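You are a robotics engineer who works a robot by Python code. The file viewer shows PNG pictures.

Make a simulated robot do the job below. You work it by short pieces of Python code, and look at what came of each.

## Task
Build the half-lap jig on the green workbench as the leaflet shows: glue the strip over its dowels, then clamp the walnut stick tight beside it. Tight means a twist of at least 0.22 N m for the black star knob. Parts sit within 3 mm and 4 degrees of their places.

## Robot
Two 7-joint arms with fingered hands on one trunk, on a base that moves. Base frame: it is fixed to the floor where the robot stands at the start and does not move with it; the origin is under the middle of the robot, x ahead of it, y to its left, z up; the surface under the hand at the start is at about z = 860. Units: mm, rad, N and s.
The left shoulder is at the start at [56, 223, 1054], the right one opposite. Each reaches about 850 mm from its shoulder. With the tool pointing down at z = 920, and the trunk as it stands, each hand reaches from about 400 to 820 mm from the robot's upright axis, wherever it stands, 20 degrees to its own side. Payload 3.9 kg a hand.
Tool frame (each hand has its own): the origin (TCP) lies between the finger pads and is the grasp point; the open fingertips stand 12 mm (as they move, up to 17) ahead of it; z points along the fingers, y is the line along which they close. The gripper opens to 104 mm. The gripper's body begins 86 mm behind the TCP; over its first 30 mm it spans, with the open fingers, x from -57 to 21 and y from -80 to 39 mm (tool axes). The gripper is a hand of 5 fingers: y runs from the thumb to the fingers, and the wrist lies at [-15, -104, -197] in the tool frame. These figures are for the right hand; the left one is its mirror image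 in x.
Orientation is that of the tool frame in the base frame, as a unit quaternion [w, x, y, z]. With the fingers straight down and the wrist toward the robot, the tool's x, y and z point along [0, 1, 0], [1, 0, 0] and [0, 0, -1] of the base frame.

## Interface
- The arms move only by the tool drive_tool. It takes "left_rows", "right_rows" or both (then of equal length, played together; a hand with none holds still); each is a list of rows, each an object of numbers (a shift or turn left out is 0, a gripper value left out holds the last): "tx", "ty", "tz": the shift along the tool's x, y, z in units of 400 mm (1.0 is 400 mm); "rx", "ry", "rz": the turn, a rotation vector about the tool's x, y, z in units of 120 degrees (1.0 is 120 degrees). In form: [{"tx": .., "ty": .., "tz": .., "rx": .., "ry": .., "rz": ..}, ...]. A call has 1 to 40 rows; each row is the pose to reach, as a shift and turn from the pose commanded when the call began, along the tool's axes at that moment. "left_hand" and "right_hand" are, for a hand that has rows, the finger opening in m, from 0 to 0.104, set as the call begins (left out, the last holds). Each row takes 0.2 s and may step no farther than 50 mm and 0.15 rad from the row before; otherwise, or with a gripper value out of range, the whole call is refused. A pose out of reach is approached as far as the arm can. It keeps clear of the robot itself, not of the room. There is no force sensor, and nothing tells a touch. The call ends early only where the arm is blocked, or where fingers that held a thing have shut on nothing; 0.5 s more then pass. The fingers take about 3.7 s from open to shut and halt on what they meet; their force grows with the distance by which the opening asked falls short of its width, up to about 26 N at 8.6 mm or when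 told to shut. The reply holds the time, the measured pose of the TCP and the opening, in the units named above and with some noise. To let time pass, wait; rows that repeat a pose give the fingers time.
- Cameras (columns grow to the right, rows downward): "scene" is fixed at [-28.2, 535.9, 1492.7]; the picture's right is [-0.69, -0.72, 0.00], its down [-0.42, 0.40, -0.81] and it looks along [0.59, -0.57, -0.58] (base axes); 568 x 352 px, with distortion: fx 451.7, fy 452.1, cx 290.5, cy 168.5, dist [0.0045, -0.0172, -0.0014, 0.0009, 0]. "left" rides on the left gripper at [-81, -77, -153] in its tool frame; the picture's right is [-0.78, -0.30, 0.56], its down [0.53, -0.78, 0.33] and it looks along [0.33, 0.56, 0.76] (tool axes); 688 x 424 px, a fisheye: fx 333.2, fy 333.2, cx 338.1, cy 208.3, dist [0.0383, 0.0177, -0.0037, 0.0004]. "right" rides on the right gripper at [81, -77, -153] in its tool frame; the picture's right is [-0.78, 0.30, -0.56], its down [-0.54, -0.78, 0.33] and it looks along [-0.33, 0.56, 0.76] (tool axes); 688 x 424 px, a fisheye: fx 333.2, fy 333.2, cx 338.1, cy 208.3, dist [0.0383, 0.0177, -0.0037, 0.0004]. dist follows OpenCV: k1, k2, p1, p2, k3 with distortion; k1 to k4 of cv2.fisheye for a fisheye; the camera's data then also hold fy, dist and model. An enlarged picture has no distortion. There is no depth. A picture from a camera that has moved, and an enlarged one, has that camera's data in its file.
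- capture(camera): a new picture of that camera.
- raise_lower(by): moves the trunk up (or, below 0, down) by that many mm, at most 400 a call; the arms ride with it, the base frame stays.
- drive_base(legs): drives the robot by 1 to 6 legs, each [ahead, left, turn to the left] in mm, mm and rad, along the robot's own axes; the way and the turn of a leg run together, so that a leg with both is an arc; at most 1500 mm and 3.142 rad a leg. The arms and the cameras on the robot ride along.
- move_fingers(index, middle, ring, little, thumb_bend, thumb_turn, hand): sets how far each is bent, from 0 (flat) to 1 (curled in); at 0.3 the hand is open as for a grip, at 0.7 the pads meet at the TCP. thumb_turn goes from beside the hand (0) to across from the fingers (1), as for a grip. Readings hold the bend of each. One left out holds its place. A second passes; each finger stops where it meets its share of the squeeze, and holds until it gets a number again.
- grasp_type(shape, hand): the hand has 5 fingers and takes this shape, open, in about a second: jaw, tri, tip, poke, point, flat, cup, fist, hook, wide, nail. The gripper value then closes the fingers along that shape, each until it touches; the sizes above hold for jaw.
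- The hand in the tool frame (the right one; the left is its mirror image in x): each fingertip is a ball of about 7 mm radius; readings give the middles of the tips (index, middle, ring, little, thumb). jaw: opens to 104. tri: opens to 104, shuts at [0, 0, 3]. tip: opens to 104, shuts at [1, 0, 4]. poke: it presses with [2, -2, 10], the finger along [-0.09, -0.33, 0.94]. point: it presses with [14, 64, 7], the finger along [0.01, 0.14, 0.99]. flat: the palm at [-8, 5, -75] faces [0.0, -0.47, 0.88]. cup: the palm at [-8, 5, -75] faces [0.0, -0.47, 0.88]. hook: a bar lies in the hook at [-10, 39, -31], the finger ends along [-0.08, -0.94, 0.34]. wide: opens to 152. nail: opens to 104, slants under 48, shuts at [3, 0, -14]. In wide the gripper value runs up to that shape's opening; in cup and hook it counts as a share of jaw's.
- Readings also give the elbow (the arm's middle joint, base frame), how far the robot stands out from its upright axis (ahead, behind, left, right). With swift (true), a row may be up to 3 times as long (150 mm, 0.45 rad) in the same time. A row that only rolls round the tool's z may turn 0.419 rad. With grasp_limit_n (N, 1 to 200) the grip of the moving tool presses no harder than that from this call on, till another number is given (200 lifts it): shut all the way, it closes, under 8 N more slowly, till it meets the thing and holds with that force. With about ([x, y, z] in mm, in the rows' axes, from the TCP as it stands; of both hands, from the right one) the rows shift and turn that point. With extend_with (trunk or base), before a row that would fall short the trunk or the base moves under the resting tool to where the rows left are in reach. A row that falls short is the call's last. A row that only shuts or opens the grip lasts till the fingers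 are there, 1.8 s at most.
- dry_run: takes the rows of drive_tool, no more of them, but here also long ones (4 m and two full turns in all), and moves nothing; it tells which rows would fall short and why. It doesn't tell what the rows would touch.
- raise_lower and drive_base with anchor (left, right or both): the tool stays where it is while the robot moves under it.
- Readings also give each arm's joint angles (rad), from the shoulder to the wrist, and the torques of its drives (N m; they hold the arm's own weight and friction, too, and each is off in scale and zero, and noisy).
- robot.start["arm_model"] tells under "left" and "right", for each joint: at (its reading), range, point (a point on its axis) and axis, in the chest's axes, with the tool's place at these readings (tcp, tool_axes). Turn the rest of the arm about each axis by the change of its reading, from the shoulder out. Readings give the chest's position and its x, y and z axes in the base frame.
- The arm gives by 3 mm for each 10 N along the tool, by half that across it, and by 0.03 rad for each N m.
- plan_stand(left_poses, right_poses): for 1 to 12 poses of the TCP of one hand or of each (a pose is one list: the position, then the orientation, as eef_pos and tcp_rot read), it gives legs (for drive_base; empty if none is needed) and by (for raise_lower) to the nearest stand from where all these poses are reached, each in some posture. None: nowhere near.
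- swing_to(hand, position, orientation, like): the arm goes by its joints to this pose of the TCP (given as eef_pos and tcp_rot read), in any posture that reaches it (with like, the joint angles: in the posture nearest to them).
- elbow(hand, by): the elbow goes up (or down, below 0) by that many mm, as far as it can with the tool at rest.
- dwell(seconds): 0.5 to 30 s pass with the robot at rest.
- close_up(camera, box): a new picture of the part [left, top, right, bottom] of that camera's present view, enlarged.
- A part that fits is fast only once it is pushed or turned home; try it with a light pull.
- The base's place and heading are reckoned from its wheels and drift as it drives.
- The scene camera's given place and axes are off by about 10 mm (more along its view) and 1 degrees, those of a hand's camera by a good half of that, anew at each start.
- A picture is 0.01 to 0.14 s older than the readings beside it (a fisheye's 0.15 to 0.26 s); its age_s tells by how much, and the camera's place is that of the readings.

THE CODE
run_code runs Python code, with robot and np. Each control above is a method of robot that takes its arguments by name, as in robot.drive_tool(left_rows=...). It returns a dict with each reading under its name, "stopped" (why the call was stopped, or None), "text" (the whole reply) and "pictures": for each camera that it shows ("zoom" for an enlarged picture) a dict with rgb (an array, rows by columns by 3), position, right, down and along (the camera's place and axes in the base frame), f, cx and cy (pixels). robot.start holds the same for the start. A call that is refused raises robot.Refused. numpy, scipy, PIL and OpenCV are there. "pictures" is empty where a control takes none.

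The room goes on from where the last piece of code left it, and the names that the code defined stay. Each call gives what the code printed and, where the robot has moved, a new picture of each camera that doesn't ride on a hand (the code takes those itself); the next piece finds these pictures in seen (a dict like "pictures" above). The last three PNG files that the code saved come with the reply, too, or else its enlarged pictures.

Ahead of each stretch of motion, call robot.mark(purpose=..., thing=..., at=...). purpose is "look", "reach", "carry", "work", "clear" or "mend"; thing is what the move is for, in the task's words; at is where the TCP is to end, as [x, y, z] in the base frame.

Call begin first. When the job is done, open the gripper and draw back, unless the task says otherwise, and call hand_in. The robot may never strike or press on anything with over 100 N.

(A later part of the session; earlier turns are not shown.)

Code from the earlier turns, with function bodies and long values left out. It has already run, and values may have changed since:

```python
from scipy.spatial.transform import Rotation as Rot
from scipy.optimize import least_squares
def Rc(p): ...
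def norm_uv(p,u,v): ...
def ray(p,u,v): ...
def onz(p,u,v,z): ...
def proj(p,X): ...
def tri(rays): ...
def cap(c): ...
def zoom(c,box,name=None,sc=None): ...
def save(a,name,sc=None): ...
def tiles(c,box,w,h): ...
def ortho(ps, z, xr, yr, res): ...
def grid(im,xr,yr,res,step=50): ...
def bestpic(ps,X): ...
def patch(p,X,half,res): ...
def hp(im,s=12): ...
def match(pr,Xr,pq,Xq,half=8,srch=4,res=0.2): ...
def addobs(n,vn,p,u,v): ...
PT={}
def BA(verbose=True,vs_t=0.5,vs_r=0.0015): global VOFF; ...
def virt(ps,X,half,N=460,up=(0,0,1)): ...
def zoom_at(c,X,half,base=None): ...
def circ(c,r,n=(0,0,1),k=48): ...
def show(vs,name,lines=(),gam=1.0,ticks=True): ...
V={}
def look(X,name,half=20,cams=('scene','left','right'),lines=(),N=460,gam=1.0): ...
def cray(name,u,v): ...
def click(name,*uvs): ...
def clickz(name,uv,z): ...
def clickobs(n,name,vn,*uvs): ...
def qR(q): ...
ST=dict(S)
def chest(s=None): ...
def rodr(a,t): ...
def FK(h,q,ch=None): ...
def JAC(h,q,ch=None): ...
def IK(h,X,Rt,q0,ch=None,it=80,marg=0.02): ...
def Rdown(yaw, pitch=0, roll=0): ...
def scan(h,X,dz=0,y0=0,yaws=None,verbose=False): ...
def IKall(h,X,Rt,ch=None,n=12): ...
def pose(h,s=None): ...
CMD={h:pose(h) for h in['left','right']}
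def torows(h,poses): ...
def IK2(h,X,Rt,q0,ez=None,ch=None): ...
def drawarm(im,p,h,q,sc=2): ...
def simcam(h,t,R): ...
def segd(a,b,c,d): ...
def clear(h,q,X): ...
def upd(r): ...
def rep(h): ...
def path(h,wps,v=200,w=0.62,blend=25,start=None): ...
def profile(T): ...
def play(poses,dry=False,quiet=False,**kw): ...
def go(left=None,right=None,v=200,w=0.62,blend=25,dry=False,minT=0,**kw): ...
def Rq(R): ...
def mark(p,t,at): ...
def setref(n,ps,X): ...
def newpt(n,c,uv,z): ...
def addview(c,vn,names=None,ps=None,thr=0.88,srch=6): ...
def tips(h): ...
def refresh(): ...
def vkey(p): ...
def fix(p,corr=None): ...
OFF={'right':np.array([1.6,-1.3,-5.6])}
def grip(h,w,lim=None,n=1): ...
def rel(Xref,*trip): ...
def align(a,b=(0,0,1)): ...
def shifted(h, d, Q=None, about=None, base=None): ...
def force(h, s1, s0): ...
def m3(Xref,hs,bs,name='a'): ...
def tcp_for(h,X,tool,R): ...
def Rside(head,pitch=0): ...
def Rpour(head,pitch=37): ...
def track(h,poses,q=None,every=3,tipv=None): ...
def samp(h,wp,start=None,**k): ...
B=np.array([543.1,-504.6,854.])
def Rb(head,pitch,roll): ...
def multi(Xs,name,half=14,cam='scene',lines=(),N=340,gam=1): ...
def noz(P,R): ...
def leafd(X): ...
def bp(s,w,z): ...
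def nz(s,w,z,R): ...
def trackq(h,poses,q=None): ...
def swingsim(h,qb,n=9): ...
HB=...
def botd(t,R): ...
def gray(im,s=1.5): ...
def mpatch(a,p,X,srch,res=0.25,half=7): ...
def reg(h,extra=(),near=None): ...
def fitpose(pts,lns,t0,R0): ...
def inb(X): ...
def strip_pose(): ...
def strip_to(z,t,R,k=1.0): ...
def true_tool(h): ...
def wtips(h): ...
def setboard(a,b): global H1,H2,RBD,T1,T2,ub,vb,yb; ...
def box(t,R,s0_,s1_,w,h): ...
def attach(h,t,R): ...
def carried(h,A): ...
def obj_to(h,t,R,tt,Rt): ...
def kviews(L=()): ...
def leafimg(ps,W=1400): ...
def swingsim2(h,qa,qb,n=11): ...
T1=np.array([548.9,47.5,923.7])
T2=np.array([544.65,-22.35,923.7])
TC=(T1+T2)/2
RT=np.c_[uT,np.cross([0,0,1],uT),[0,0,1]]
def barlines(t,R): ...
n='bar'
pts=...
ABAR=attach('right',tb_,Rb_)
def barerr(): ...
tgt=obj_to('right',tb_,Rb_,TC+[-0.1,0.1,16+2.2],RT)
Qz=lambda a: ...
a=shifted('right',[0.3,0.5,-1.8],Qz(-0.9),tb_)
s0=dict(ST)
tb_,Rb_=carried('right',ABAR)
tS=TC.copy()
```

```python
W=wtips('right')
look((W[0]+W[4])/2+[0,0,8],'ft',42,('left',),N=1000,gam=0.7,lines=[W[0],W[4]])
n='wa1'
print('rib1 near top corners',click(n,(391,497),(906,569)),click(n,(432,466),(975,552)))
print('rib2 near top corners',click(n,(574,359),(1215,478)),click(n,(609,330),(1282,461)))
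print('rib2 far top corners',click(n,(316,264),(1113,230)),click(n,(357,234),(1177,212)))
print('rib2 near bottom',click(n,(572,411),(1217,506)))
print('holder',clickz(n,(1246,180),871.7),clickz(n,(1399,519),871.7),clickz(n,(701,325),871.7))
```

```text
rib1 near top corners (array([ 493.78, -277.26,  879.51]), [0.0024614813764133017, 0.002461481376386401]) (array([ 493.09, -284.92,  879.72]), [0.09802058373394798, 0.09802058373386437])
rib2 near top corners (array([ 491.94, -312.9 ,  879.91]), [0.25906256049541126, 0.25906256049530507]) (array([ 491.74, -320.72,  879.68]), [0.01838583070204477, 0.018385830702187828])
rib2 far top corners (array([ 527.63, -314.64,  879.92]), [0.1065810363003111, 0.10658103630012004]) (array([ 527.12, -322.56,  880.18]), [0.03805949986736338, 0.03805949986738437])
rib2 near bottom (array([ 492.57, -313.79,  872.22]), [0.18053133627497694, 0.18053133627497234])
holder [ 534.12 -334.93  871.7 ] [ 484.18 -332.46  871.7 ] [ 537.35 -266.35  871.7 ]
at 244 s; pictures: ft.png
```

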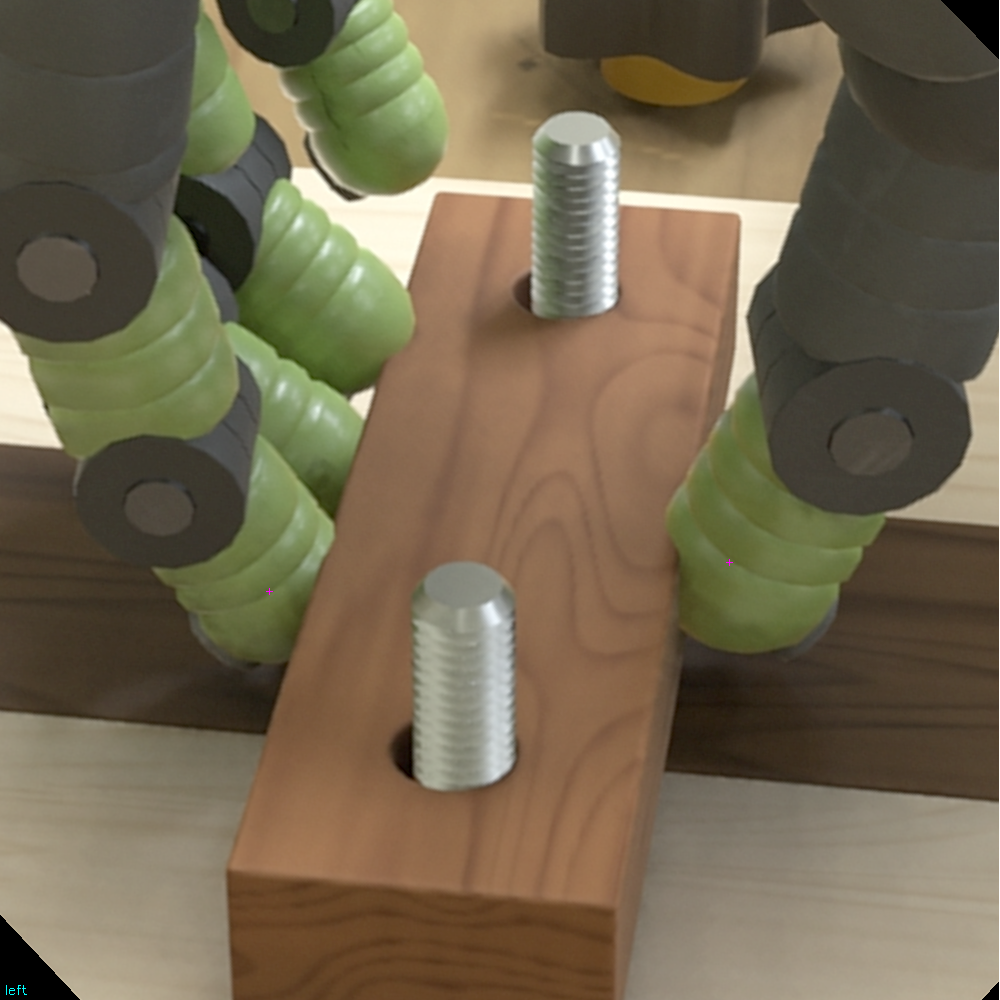

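```python
t0,R0=CMD['right']
mark('clear','clamp bar',t0+[0,0,50])
play({'right':[(t0+[0,0,1.5],R0),(t0+[0,0,2.5],R0),(t0+[0,0,3],R0)]},right_hand=0.038)
reg('left')
look(TC+[0,0,-18],'bar',62,('scene','left'),lines=barlines(tS,RT)+[T1,T2],N=620)
```

```text
t=245.0 right [548.   14.2 910.5] err [ 0.76 -0.39 -1.63] [-0.15  0.14  0.17] open 34.3 q [ 1.68  0.24 -1.32  1.7   0.87 -1.72  1.33] elbow [378.9, -281.1, 1038.6]
left marks 31 good 28 med 0.17 [-0.06 -0.02 -0.03] [-2.08  0.72  0.53] span [ 396. -238.] [884. 410.]
at 245 s; pictures: scene, bar.png
```

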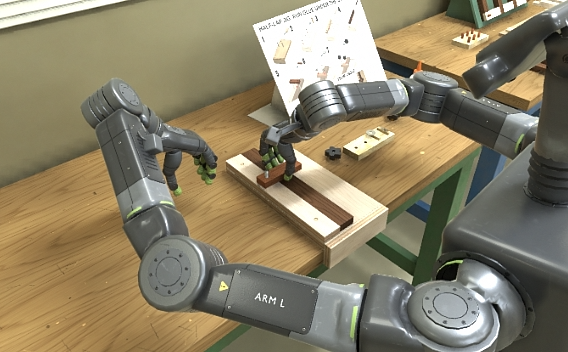

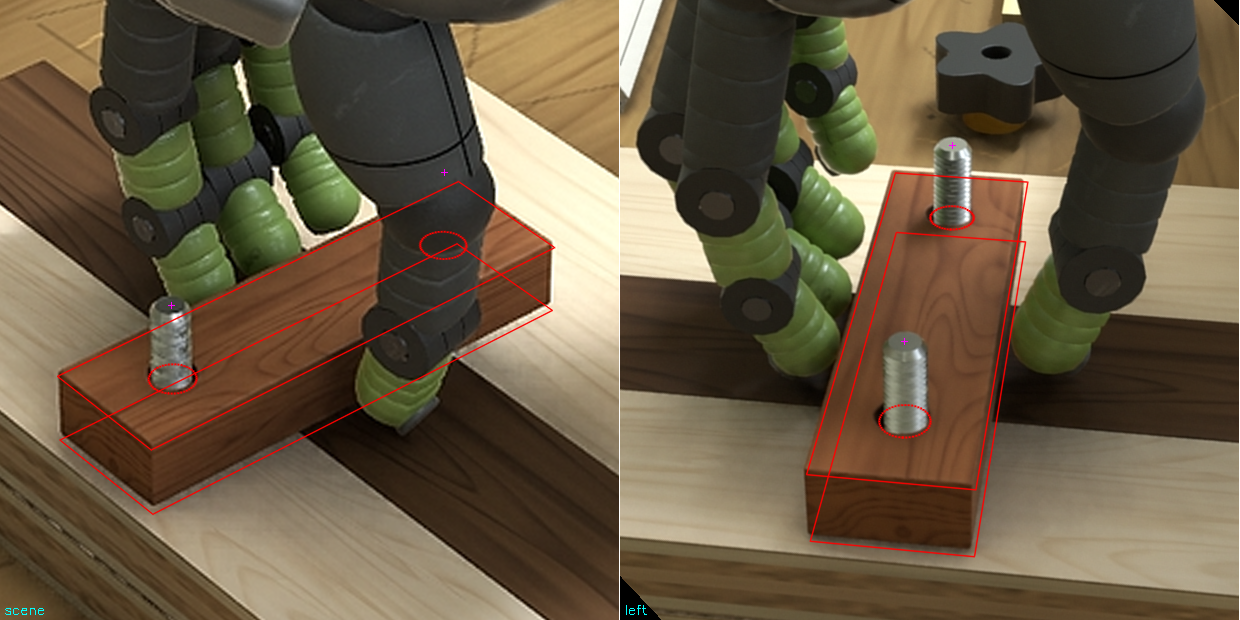

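```python
W1=PT['w1t']-[0,0,1]; Rw=Rdown(50,-2); OFF['right']=np.array([1.7,-0.8,-5.2])
WT=np.array([-3,0.5,3.6])
Gw=tcp_for('right',W1,WT,Rw); print(Gw)
t0,R0=CMD['right']
wp=[(t0+[0,0,48],R0),(Gw+[0,22,55],Rw),(Gw+[0,0,12],Rw)]
track('right',samp('right',wp,blend=18),every=4)
mark('reach','washer',Gw)
go(right=wp,blend=18)
psR=reg('right'); print(true_tool('right')[0]-pose('right')[0]); print(wtips('right')-W1); print(ST['right_fingertips'])
look(W1+[0,0,4],'w',42,('scene','right'),lines=[circ(PT['w1t'],12)]+[x for x in wtips('right')],N=700)
```

```text
[ 517.7  -279.73  889.64]
0 [547.  15. 933.] [ 1.79  0.26 -1.39  1.69  0.98 -1.67  1.36] 0.0 elb [ 380. -286. 1072.] wr [ 439.    6. 1129.] cam [ 471.  102. 1083.] 
4 [ 534. -105.  953.] [ 1.87  0.74 -1.42  1.92  1.24 -1.31  0.85] 0.0 elb [ 312. -427. 1089.] wr [ 437. -157. 1148.] cam [ 431.  -56. 1104.] 
8 [ 519. -250.  944.] [ 1.7   1.13 -1.25  1.8   1.74 -1.18 -0.18] 0.0 elb [ 217. -509. 1053.] wr [ 456. -343. 1137.] cam [ 404. -256. 1094.] 
10 [ 518. -280.  902.] [ 1.57  1.19 -1.23  1.77  1.76 -1.12 -0.33] 0.0 elb [ 197. -518. 1037.] wr [ 458. -375. 1095.] cam [ 403. -288. 1052.] 
t=247.7 right [ 517.7 -282.   900.9] err [ 0.   -2.27 -0.74] [-0.08 -0.09 -0.24] open 37.5 q [ 1.39  1.16 -0.99  1.78  1.69 -1.2  -0.31] elbow [199.9, -517.7, 1015.1]
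right marks 64 good 60 med 0.09 [ 0.06 -0.04  0.14] [-1.05  1.42 -1.85] span [ 371. -566.] [892.  93.]
[-0.34 -1.76 -4.79]
[[  7.55  21.68  11.78]
 [ 20.11  10.99  12.68]
 [ 33.71   0.12  15.4 ]
 [ 46.42  -7.31  27.79]
 [-22.42 -22.78  10.76]]
[[5.8, 25.7, 4.4], [-10.7, 25.7, 3.5], [-28.1, 26.3, 0.8], [-42.6, 29.3, -11.5], [-0.1, -27.6, 3.5]]
at 248 s; pictures: scene, w.png
```

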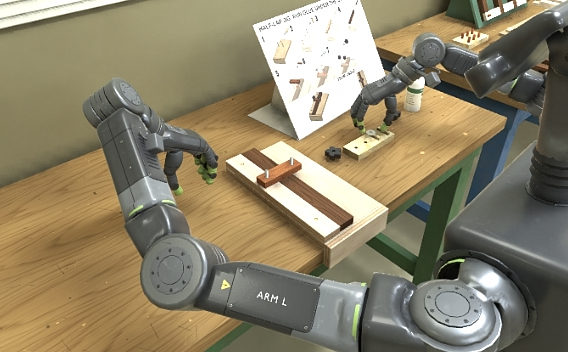

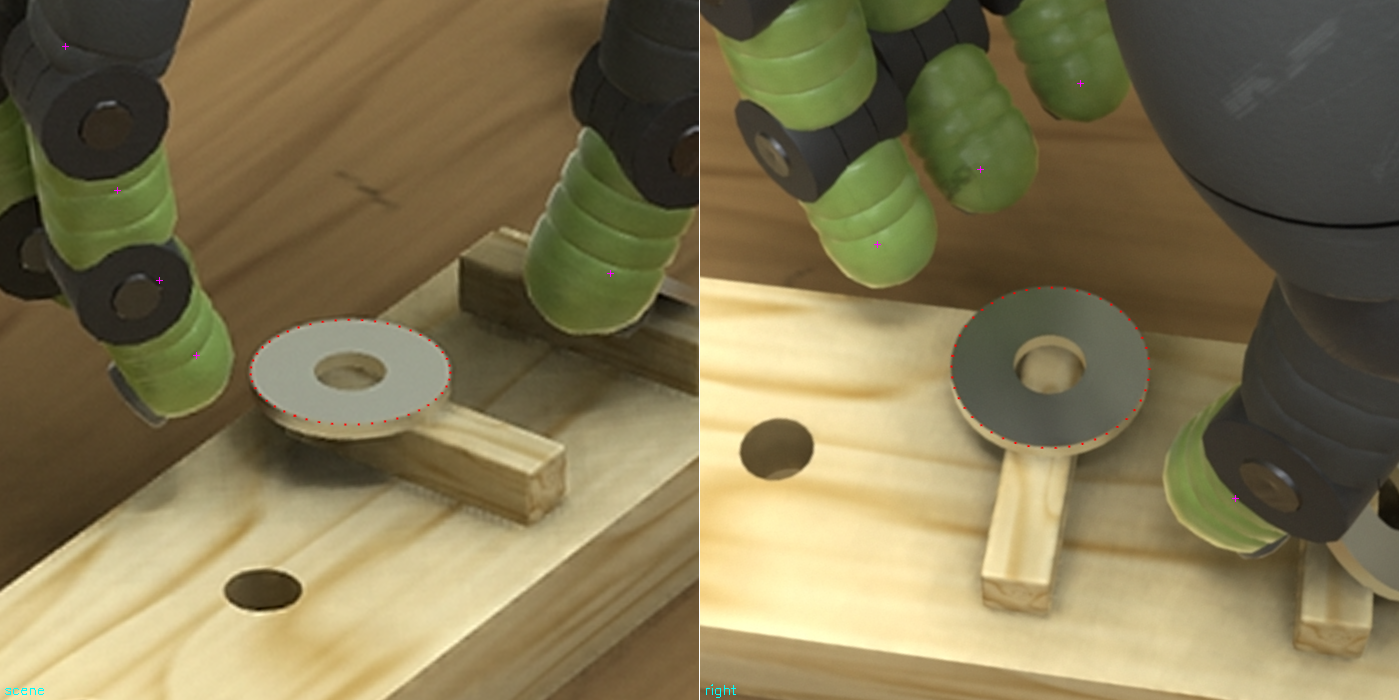

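```python
Rw=Rdown(50,-1,0)
tt,Rt_=true_tool('right'); c=tt+Rt_@WT; print(c-W1)
d_=W1-c; d_[2]=-11.2
go(right=[(CMD['right'][0]+[d_[0],d_[1],-3],Rw),(CMD['right'][0]+d_,Rw)],v=22,blend=3,right_hand=0.031,grasp_limit_n=4)
psR=reg('right'); tt,Rt_=true_tool('right'); print(tt+Rt_@WT-W1); print(wtips('right')-W1); print(ST['right_fingertips'])
look(W1+[0,0,2],'w',36,('scene','right'),lines=[circ(PT['w1t'],12)]+[x for x in wtips('right')],N=700)
```

```text
[-2.05 -3.24 11.67]
t=249.5 right [ 520.2 -277.   888.5] err [ 0.46 -0.51 -1.94] [ 0.38  0.1  -0.13] open 33.3 q [ 1.38  1.14 -1.    1.77  1.67 -1.2  -0.3 ] elbow [204.5, -511.6, 1009.6]
right marks 64 good 58 med 0.08 [0.02 0.07 0.02] [-0.31  1.61 -2.16] span [ 372. -566.] [892.  93.]
[1.02 1.   0.05]
[[  8.45  23.14  -0.03]
 [ 21.8   12.9    0.51]
 [ 35.     1.38   4.41]
 [ 47.81  -6.64  16.38]
 [-17.47 -15.49   1.02]]
[[5.6, 22.2, 4.2], [-11.2, 23.0, 3.6], [-28.7, 22.8, -0.4], [-43.6, 25.2, -12.4], [0.5, -24.0, 2.1]]
at 250 s; pictures: scene, w.png
```

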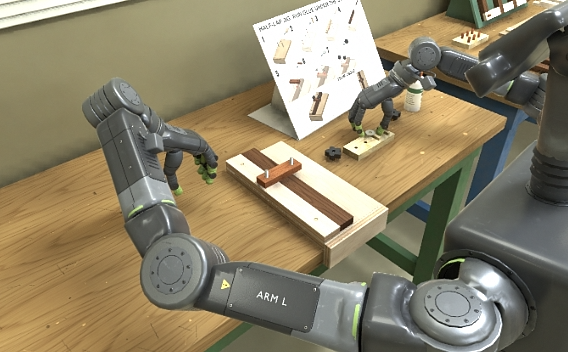

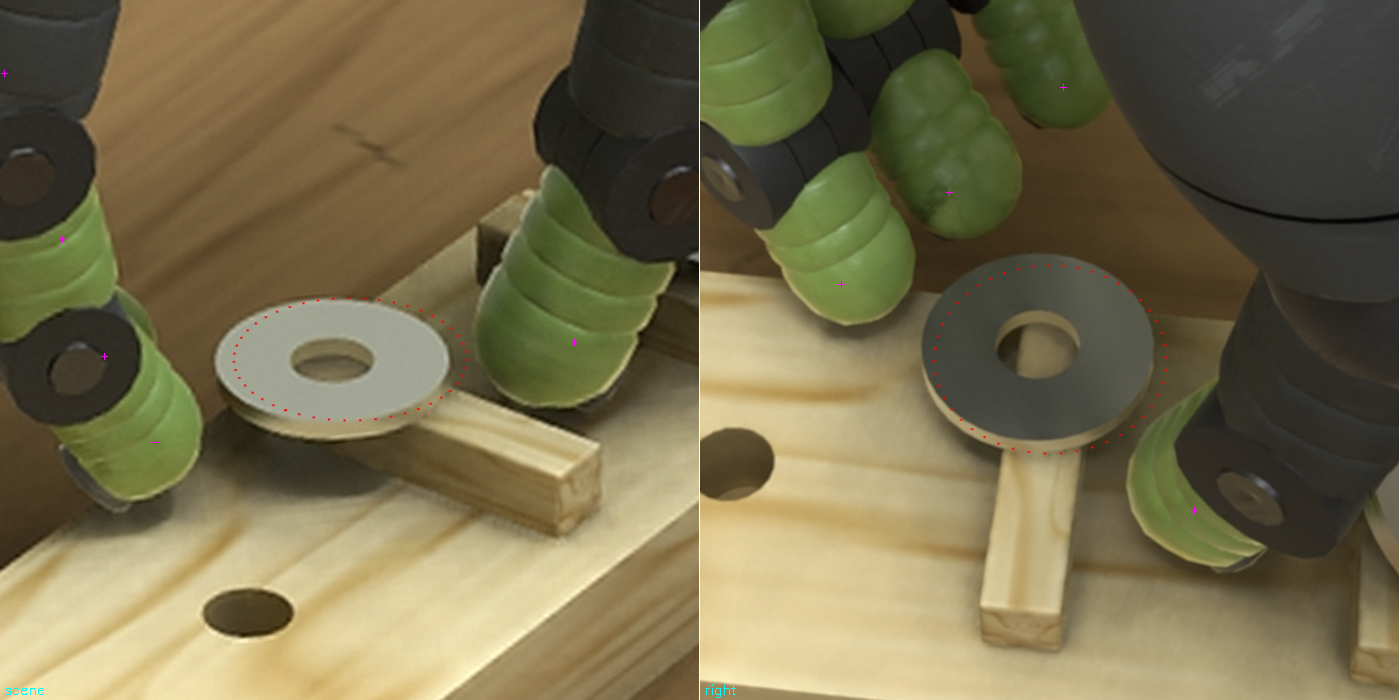

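```python
grip('right',0.0,4)
psR=reg('right'); print(wtips('right')-W1)
look(W1+[0,0,2],'w',36,('scene','right'),lines=[circ(PT['w1t'],12)]+[x for x in wtips('right')],N=700)
```

```text
t=251.2 right [ 520.  -277.1  888.6] err [ 0.26 -0.61 -1.84] [ 0.38  0.1  -0.13] open 15.7 q [ 1.38  1.14 -1.    1.77  1.67 -1.2  -0.3 ] elbow [204.5, -511.6, 1009.6]
[[6.5, 15.0, 4.1], [-11.3, 11.8, 3.2], [-28.1, 8.2, -1.2], [-42.9, 9.9, -12.3], [-0.5, -18.2, 2.3]] [0.63, 0.67, 0.7, 0.69, 0.62, 1.0]
right marks 64 good 58 med 0.08 [ 0.04  0.1  -0.  ] [-1.08  1.02 -2.07] span [ 372. -566.] [892.  93.]
[[  2.53  18.94  -0.17]
 [ 14.07   5.     0.57]
 [ 24.54  -8.67   4.81]
 [ 36.83 -17.13  15.88]
 [-13.54 -10.98   0.84]]
at 251 s; pictures: scene, w.png
```

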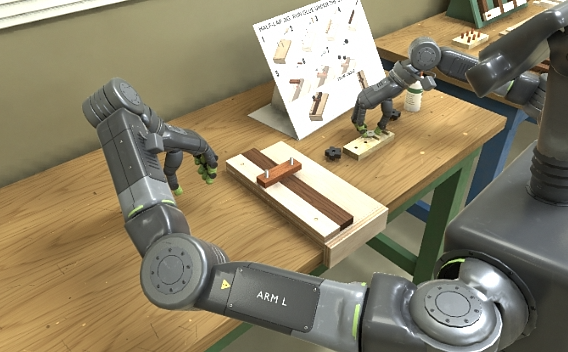

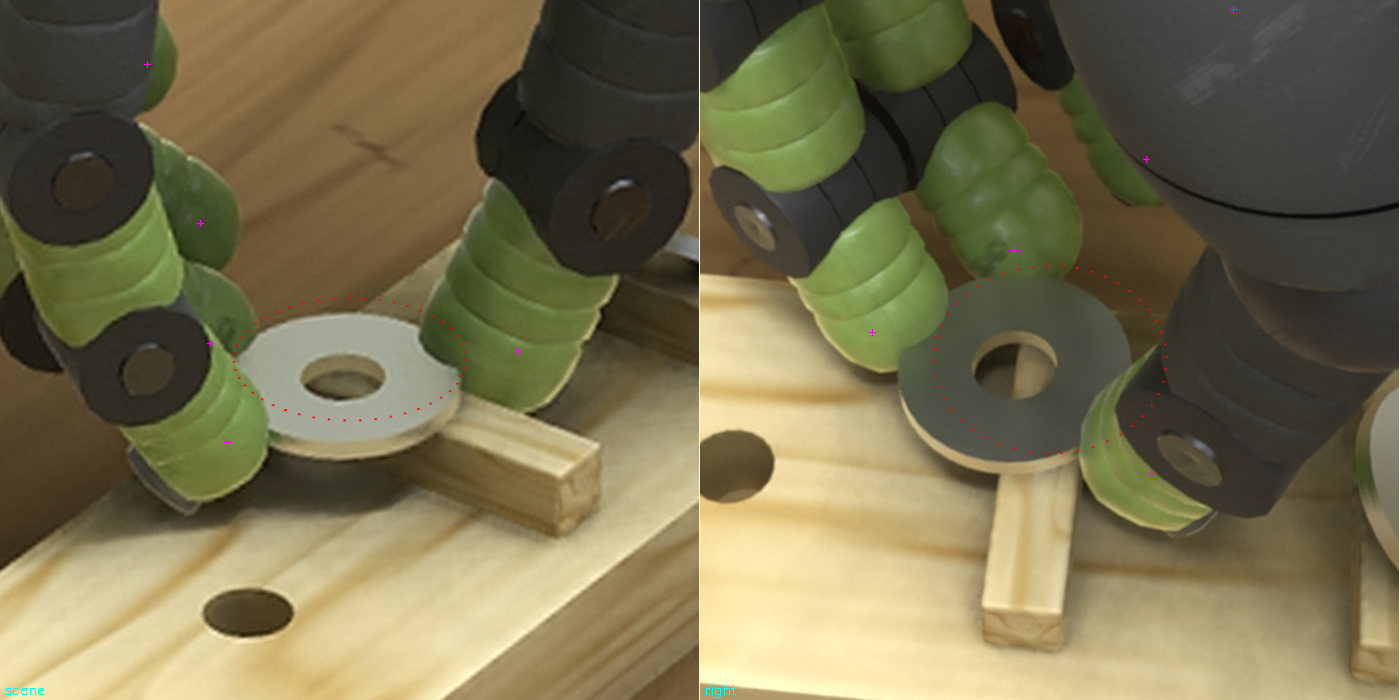

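```python
Wc,e=click('w',(343,377),(1015,365)); print(Wc,e)
AW=attach('right',Wc,np.eye(3))
tgt=obj_to('right',Wc,np.eye(3),T2+[0,0,2+10],Qz(-45)); print(tgt[0])
mark('carry','washer',tgt[0]-[0,0,20])
t0,R0=CMD['right']
play({'right':[(t0+[0,0,z],R0) for z in(5,13,21)]})
def wl_(t,R): return [circ(t,12,R[:,2]),circ(t,4.2,R[:,2])]
reg('right'); Wc,RW=carried('right',AW); print(ST['right_fingertips'])
look(Wc,'w',26,('scene','right'),lines=wl_(Wc,RW),N=600)
```

```text
[ 520.63 -278.48  881.9 ] [0.005040618263691786, 0.005040618263902034]
[543.86 -21.29 944.24]
t=252.4 right [ 519.1 -276.2  912.5] err [-0.64  0.29  1.06] [ 0.49  0.07 -0.13] open 15.7 q [ 1.42  1.13 -0.98  1.77  1.68 -1.25 -0.28] elbow [207.8, -512.9, 1015.4]
right marks 66 good 60 med 0.08 [-0.   -0.05  0.03] [-1.1  -0.16 -0.82] span [ 371. -566.] [892.  93.]
[[6.5, 15.0, 4.1], [-11.6, 11.1, 2.5], [-28.1, 8.2, -1.2], [-42.9, 9.9, -12.3], [-0.5, -18.2, 2.3]]
at 252 s; pictures: scene, w.png
```

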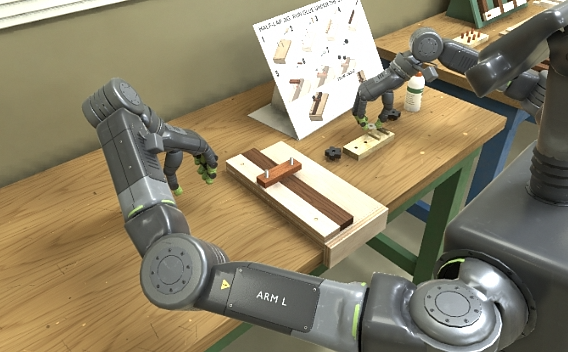

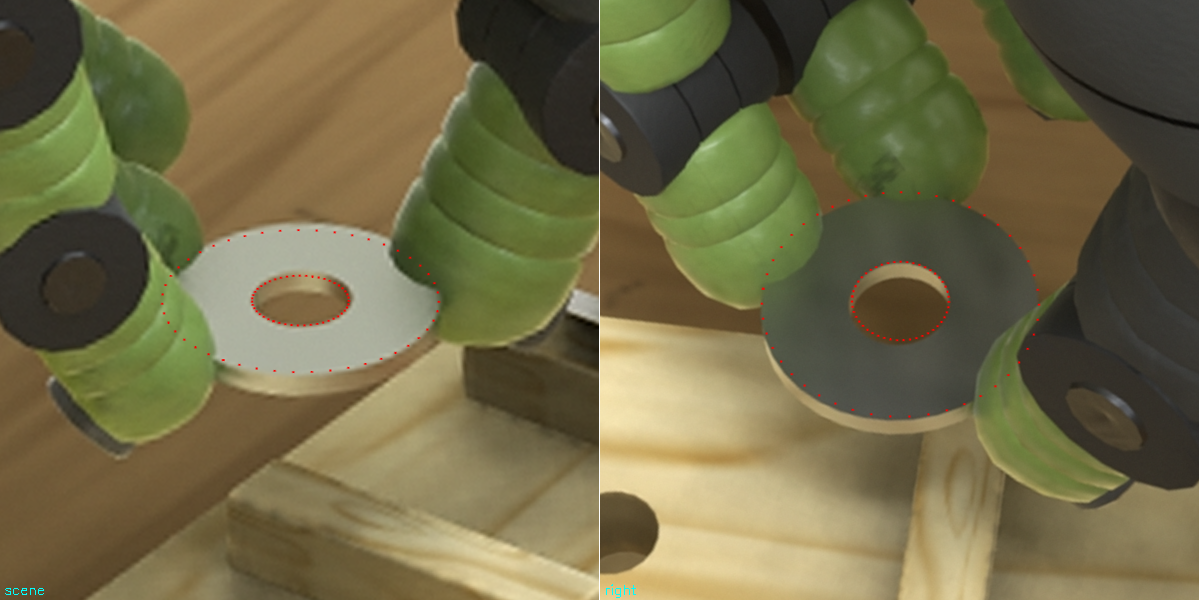

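```python
tgt=obj_to('right',Wc,np.eye(3),T1+[0,0,2+8],Qz(-45)); tgt=(tgt[0]+[0.8,0,1.5],tgt[1]); print(tgt[0])
mark('carry','washer',tgt[0]-[0,0,18])
t0,R0=CMD['right']
wp=[(t0+[5,50,36],Qz(-8)@R0),(tgt[0]+[0,-25,10],tgt[1]),tgt]
go(right=wp,v=180)
reg('right');reg('left'); Wc,RW=carried('right',AW); print(ST['right_fingertips'],Wc-T1)
look(T1+[0,0,4],'w',22,lines=wl_(Wc,RW)+[T1],N=600)
```

```text
[548.78  46.97 942.64]
t=255.7 right [549.9  45.2 940.9] err [ 1.12 -1.77 -1.74] [-0.04 -0.14  0.11] open 15.6 q [ 1.72  0.19 -1.29  1.63  0.92 -1.66  1.23] elbow [383.7, -266.9, 1055.7]
right marks 49 good 48 med 0.08 [ 0.01 -0.07 -0.02] [-2.11 -1.2  -1.72] span [ 371. -435.] [892. 430.]
left marks 33 good 30 med 0.15 [-0.05 -0.03 -0.02] [-1.98  0.8   0.35] span [ 396. -250.] [884. 410.]
[[6.5, 15.0, 4.1], [-11.6, 11.1, 2.5], [-28.1, 8.2, -1.2], [-42.9, 9.9, -12.3], [-0.5, -18.2, 2.3]] [0.33 0.9  8.96]
at 256 s; pictures: scene, w.png
```

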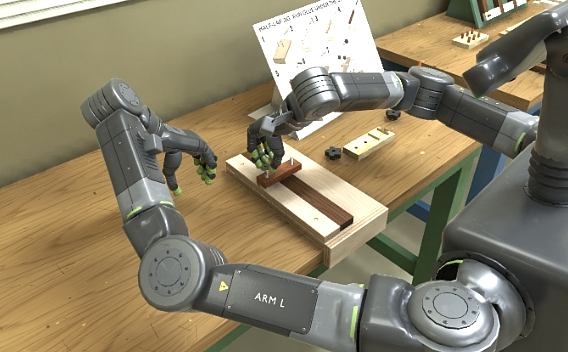

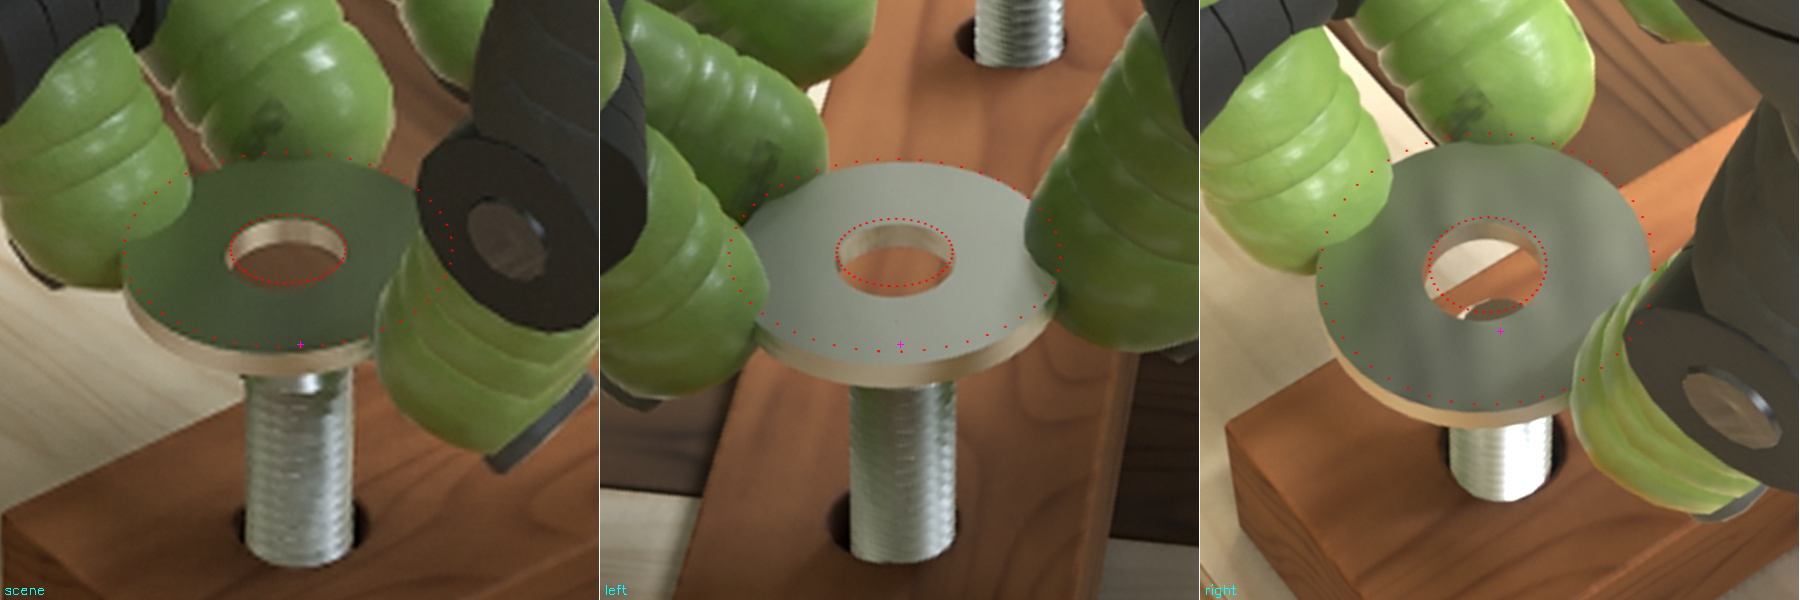

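```python
Wc,e=click('w',(286,256),(896,260),(1483,271)); print(Wc-T1,e); AW=attach('right',Wc,np.eye(3))
T1=np.array([548.8,47.6,923.8])
go(right=[shifted('right',T1+[0,0,3.3]-Wc)],v=20)
reg('right');reg('left'); Wc,RW=carried('right',AW); print(Wc-T1)
look(T1+[0,0,0],'w',22,lines=wl_(Wc,RW)+[T1],N=600)
```

```text
[0.19 1.31 8.54] [0.09032723544489232, 0.028184772197261825, 0.09810535761499356]
t=256.5 right [549.4  45.5 936.6] err [ 0.91 -0.26 -0.9 ] [ 0.12 -0.13  0.11] open 15.6 q [ 1.72  0.19 -1.29  1.64  0.92 -1.66  1.23] elbow [381.6, -268.4, 1050.2]
right marks 48 good 47 med 0.08 [-0.02 -0.15  0.07] [-0.58 -1.48 -2.94] span [ 371. -435.] [892. 262.]
left marks 33 good 31 med 0.15 [-0.05 -0.03 -0.03] [-1.97  0.8   0.4 ] span [ 396. -250.] [884. 410.]
[0.91 0.18 6.47]
at 257 s; pictures: scene, w.png
```

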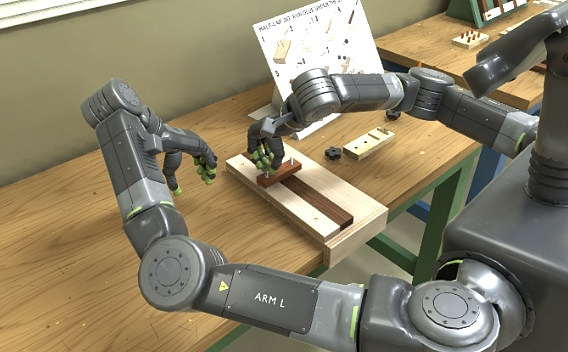

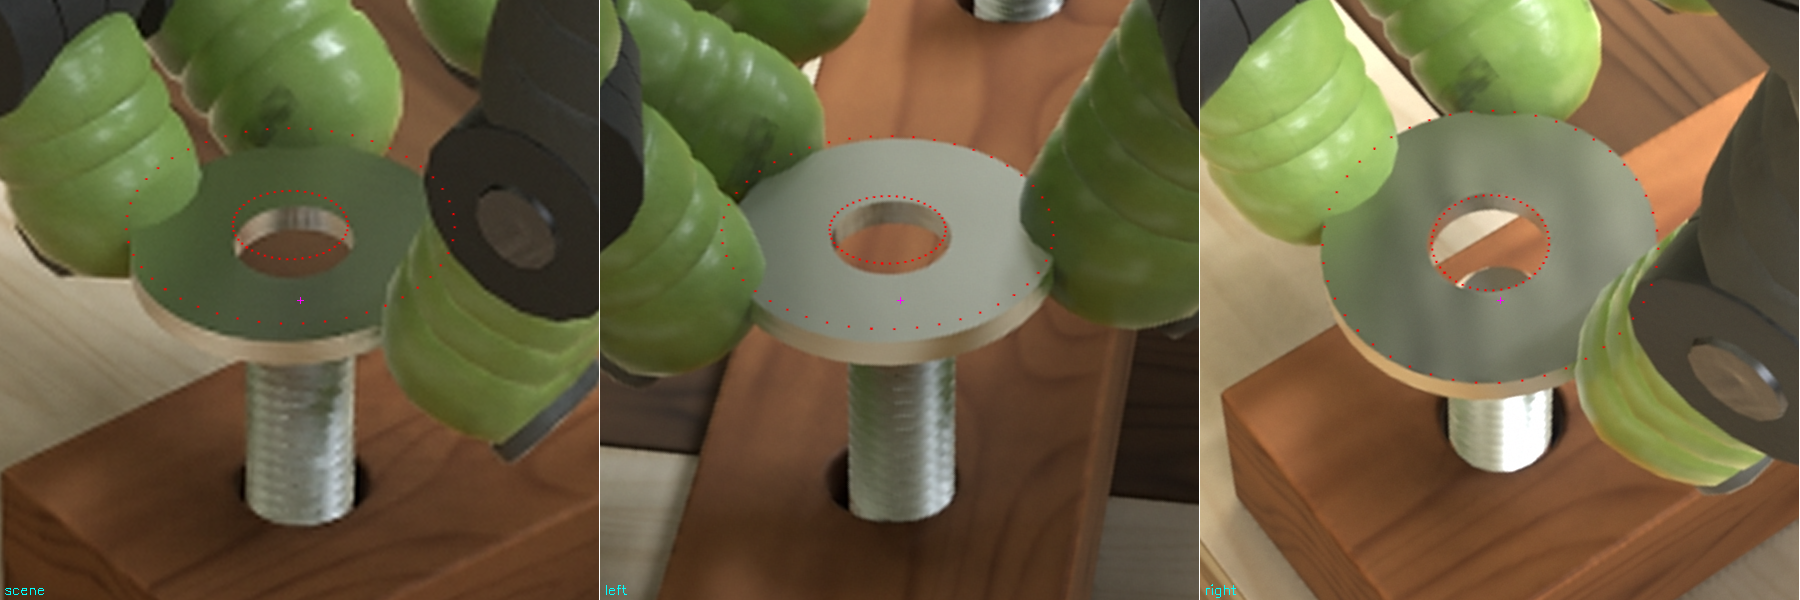

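```python
t0,R0=CMD['right']
play({'right':[(t0+[-0.7,-0.1,-z],R0) for z in(2,4.5,7)]})
reg('right');reg('left'); Wc,RW=carried('right',AW); print(Wc-T1)
look(T1+[0,0,-2],'w',22,lines=wl_(Wc,RW)+[T1],N=600)
```

```text
t=257.6 right [548.3  45.6 929.1] err [ 0.51 -0.06 -1.4 ] [-0.03 -0.3   0.11] open 15.6 q [ 1.71  0.19 -1.3   1.65  0.91 -1.66  1.24] elbow [383.7, -267.8, 1048.1]
right marks 48 good 44 med 0.09 [-0.03 -0.1   0.15] [-0.2  -1.82 -0.97] span [ 371. -435.] [892. 262.]
left marks 31 good 27 med 0.19 [-0.06 -0.04 -0.03] [-1.86  0.83  0.34] span [ 396. -238.] [884. 410.]
[ 0.1   0.34 -1.52]
at 258 s; pictures: scene, w.png
```

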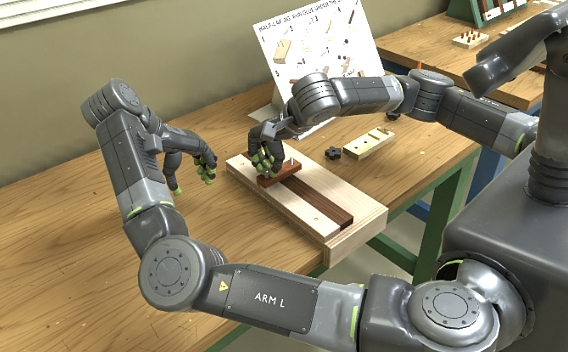

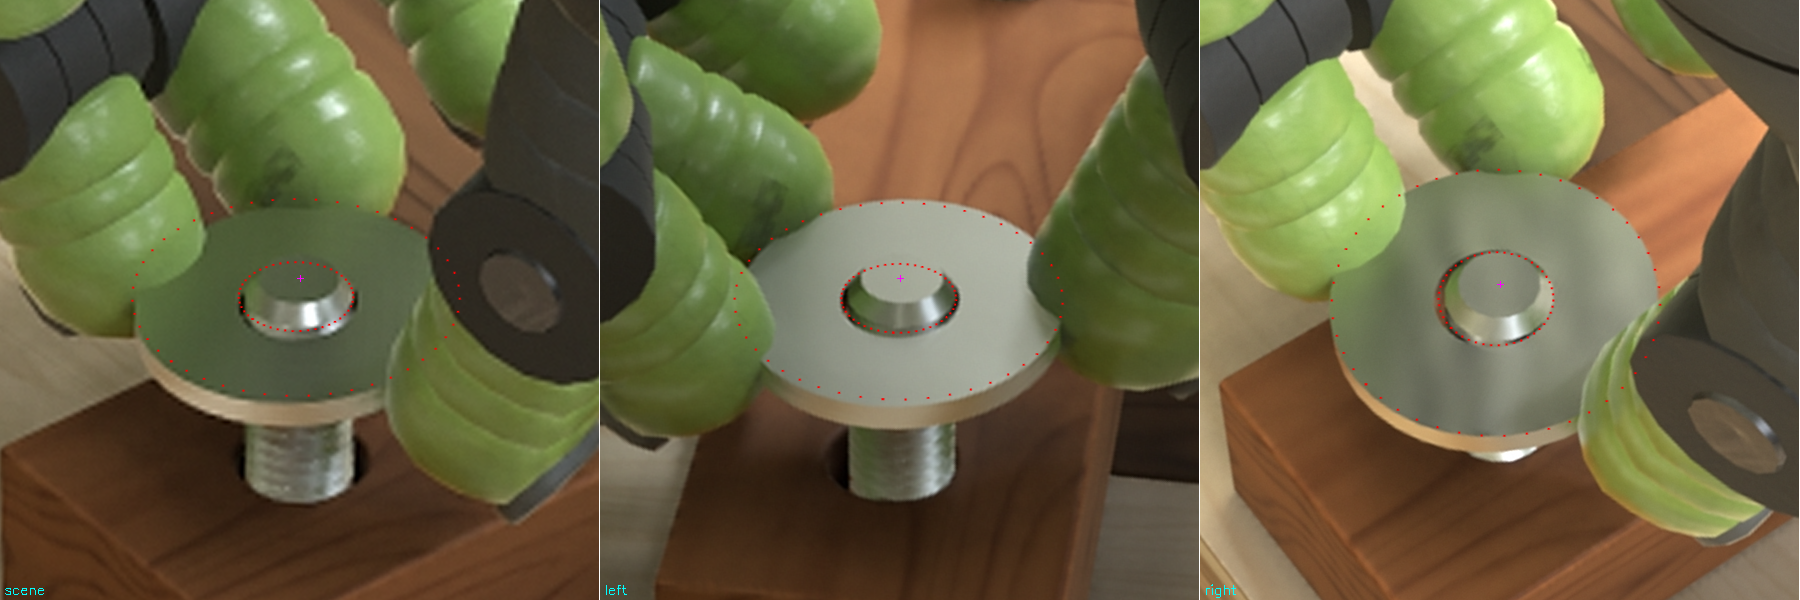

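```python
t0,R0=CMD['right']
play({'right':[(t0+[0,-0.2,-z],R0) for z in(2.5,5)]})
mark('clear','washer',t0+[0,0,30])
grip('right',0.034)
reg('right');reg('left')
look(T1+[0,0,-10],'w',26,lines=[circ(T1-[0,0,15.1],12),T1],N=600)
```

```text
t=258.3 right [548.1  46.3 924.7] err [ 0.31  0.84 -0.8 ] [-0.04 -0.14  0.11] open 15.6 q [ 1.7   0.19 -1.3   1.65  0.9  -1.65  1.24] elbow [380.6, -265.2, 1043.7]
t=259.7 right [548.6  46.6 924.6] err [ 0.81  1.14 -0.9 ] [-0.04 -0.14  0.11] open 32.1 q [ 1.7   0.19 -1.3   1.65  0.9  -1.65  1.24] elbow [380.6, -265.2, 1043.7]
[[6.0, 24.5, 4.2], [-10.8, 24.3, 4.3], [-28.5, 24.6, -1.1], [-42.6, 26.0, -11.3], [0.1, -24.6, 2.9]] [0.56, 0.57, 0.57, 0.57, 0.58, 1.0]
right marks 44 good 42 med 0.08 [-0.05 -0.08  0.09] [-1.92 -0.85 -1.3 ] span [ 371. -435.] [892. 262.]
left marks 29 good 26 med 0.16 [-0.05 -0.03 -0.03] [-2.04  0.85  0.42] span [ 396. -238.] [884. 410.]
at 260 s; pictures: scene, w.png
```

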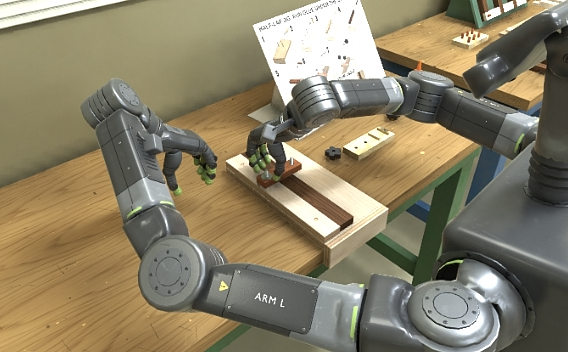

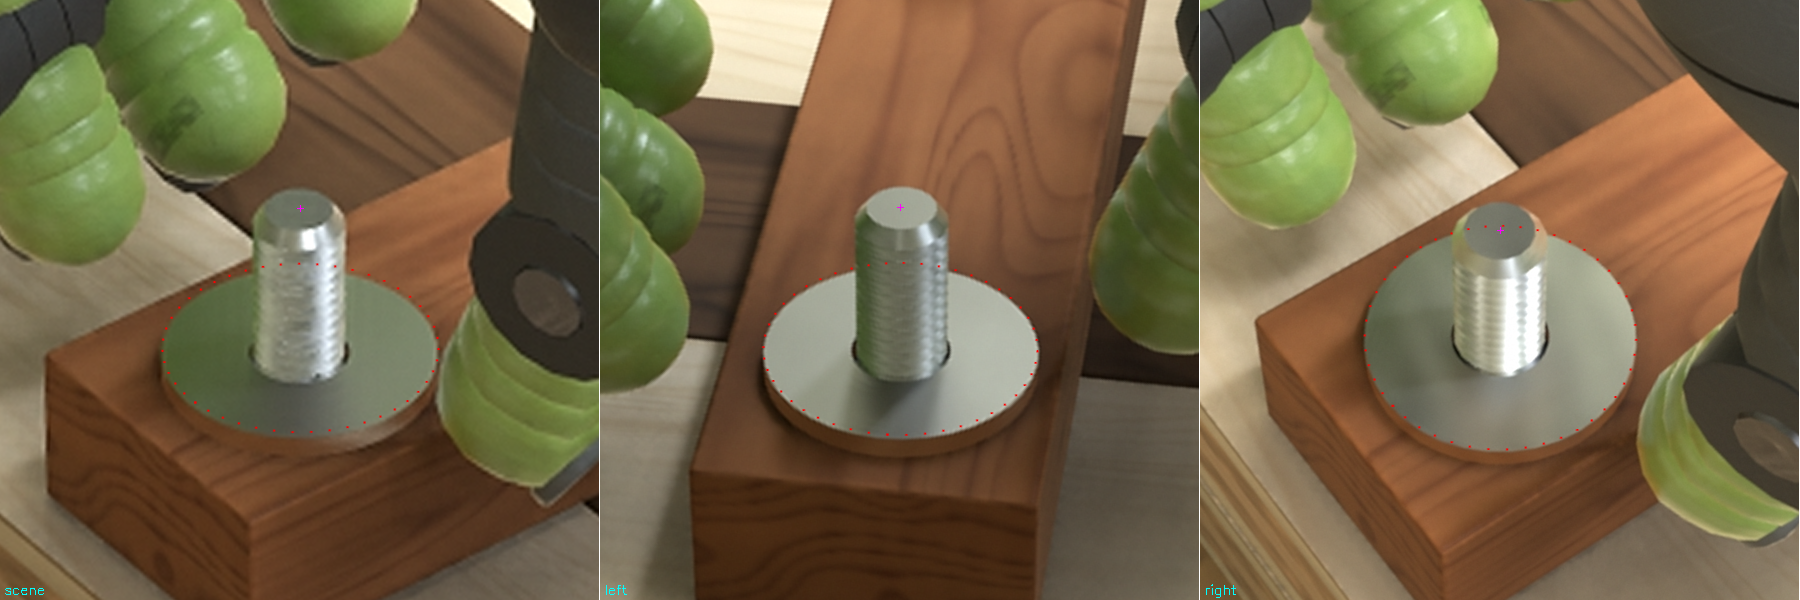

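```python
def fitcirc(obs,c0,n0):
    # obs: (name,uv,radius,depth)
    rs=[(cray(n,*uv),r,dz) for n,uv,r,dz in obs]
    def f(x):
        n=np.r_[x[3:5],1];n/=np.linalg.norm(n); out=[]
        for (o,d),r,dz in rs:
            P_=circ(x[:3]-dz*n,r,n,720); out.append(np.linalg.norm(np.cross(P_-o,d),axis=1).min())
        return np.array(out)
    s=least_squares(f,np.r_[c0,n0[0]/n0[2],n0[1]/n0[2]],diff_step=None,x_scale=[1,1,1,.05,.05]); n=np.r_[s.x[3:5],1];n/=np.linalg.norm(n); print(s.fun.round(2)); return s.x[:3],n
n='wa1'
obs=[(n,uv,12,0) for uv in[(1186,246),(1160,285),(1170,335),(1215,390),(1290,416),(1322,395),(1327,365),(1305,315),(1250,262),(397,238),(588,312),(490,268)]]+[(n,(1243,329),0.01,0)]
W2t,n2=fitcirc(obs,[511,-323,880],[0,-.57,.82]); print(W2t,n2,np.degrees(np.arccos(n2[2])))
show(V['wa1'],'wa1',[circ(W2t,12,n2),circ(W2t,4.3,n2),circ(W2t-2*n2,12,n2)])
look(W2t,'w2',24,lines=[circ(W2t,12,n2),circ(W2t-2*n2,12,n2)],N=500)
```

```text
[0.02 0.3  0.09 0.17 0.17 0.1  0.11 0.08 0.1  0.02 0.02 0.03 0.08]
[ 509.02 -323.35  880.2 ] [-0.07 -0.56  0.82] 34.57770706838515
right out of view 533.9680503643533 454.2093293226707
at 260 s; pictures: wa1.png, w2.png
```

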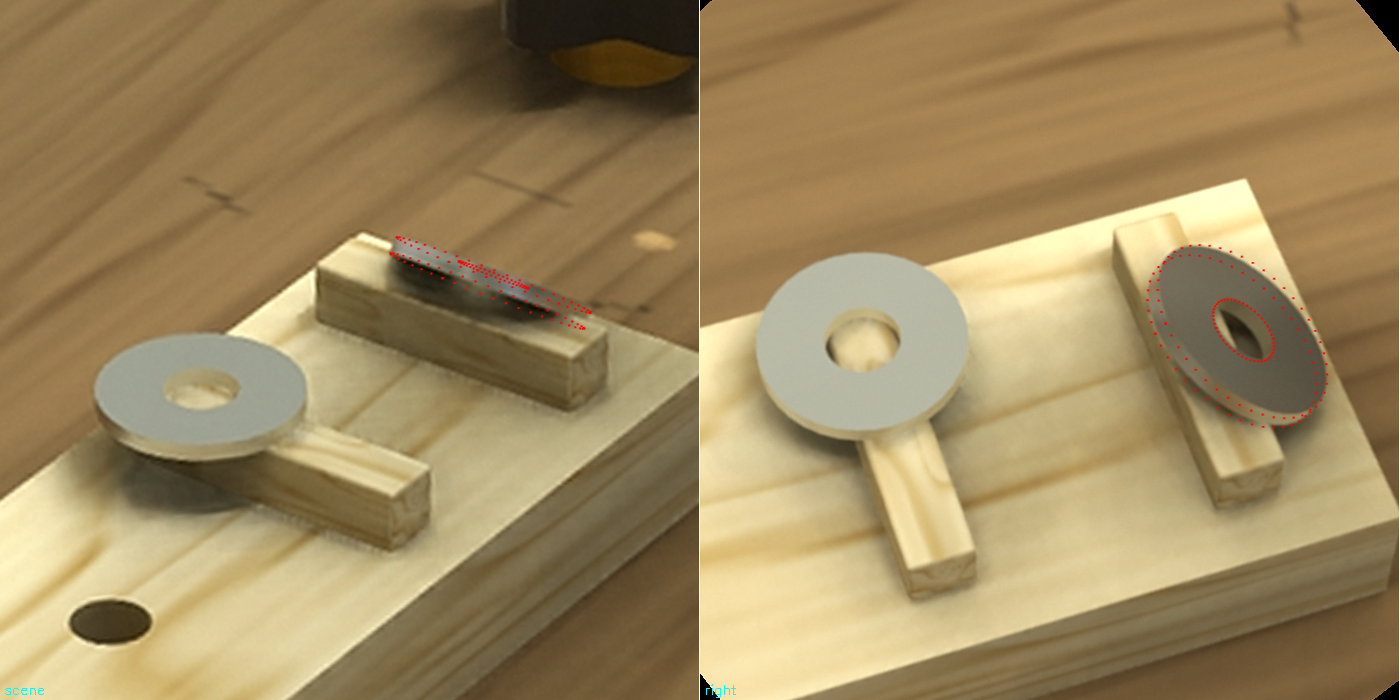

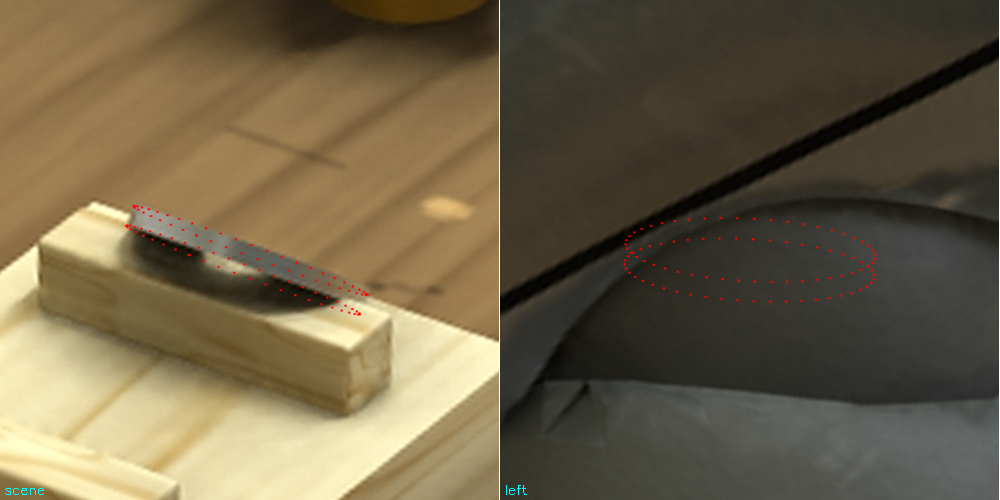

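```python
Rd=Rdown(87,-4); OFF['right']=np.array([0.0,-1.5,-5.0])
th=np.array([0.1,-24.6,2.9])
P0=tcp_for('right',[508.6,-333,895.],th,Rd); print(P0)
t0,R0=CMD['right']
wp=[(t0+[0,0,36],R0),(P0+[0,18,42],Rd),(P0,Rd)]
ps=samp('right',wp,blend=15,w=0.66)
qe=track('right',ps,every=3); print(min(botd(*p) for p in ps), min(leafd(x) for p in ps for x in HB@p[1].T+p[0]))
pts=FK('right',qe)[2]; print(pts.round(),B)
print([np.round(p[0]) for p in ps[:4]])
go(right=wp,blend=15,w=0.66,dry=True)
```

```text
[ 509.97 -307.2   904.61]
0 [548.  45. 947.] [ 1.8   0.21 -1.35  1.63  1.   -1.61  1.26] 0.0 elb [ 383. -268. 1075.] wr [ 442.   21. 1143.] cam [ 463.  121. 1099.] 
3 [539. -35. 958.] [ 1.84  0.55 -1.38  1.82  1.21 -1.33  0.87] 0.0 elb [ 347. -375. 1085.] wr [ 446.  -96. 1152.] cam [ 432.    5. 1109.] 
6 [ 528. -127.  954.] [ 1.74  0.85 -1.27  1.83  1.55 -1.18  0.18] 0.0 elb [ 290. -454. 1059.] wr [ 464. -222. 1146.] cam [ 413. -132. 1104.] 
9 [ 518. -219.  950.] [ 1.62  1.   -1.13  1.65  1.92 -1.32 -0.56] 0.0 elb [ 251. -486. 1039.] wr [ 493. -333. 1140.] cam [ 412. -270. 1099.] 
12 [ 510. -300.  921.] [ 1.54  1.04 -1.08  1.42  2.07 -1.55 -1.09] 0.0 elb [ 238. -494. 1026.] wr [ 519. -419. 1111.] cam [ 423. -381. 1068.] 
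13 [ 510. -307.  905.] [ 1.5   1.05 -1.08  1.41  2.07 -1.54 -1.13] 0.0 elb [ 233. -496. 1020.] wr [ 519. -426. 1094.] cam [ 423. -388. 1052.] 
121.55365507996979 113.73838603089085
[[  59. -151. 1052.]
 [  59. -220. 1052.]
 [ 106. -306. 1041.]
 [ 233. -496. 1020.]
 [ 329. -486. 1042.]
 [ 519. -426. 1094.]
 [ 521. -390. 1053.]] [ 543.1 -504.6  854. ]
[array([548.,  45., 947.]), array([546.,  26., 961.]), array([542.,  -5., 959.]), array([539., -35., 958.])]
every row is in reach
at 260 s; pictures: scene
```

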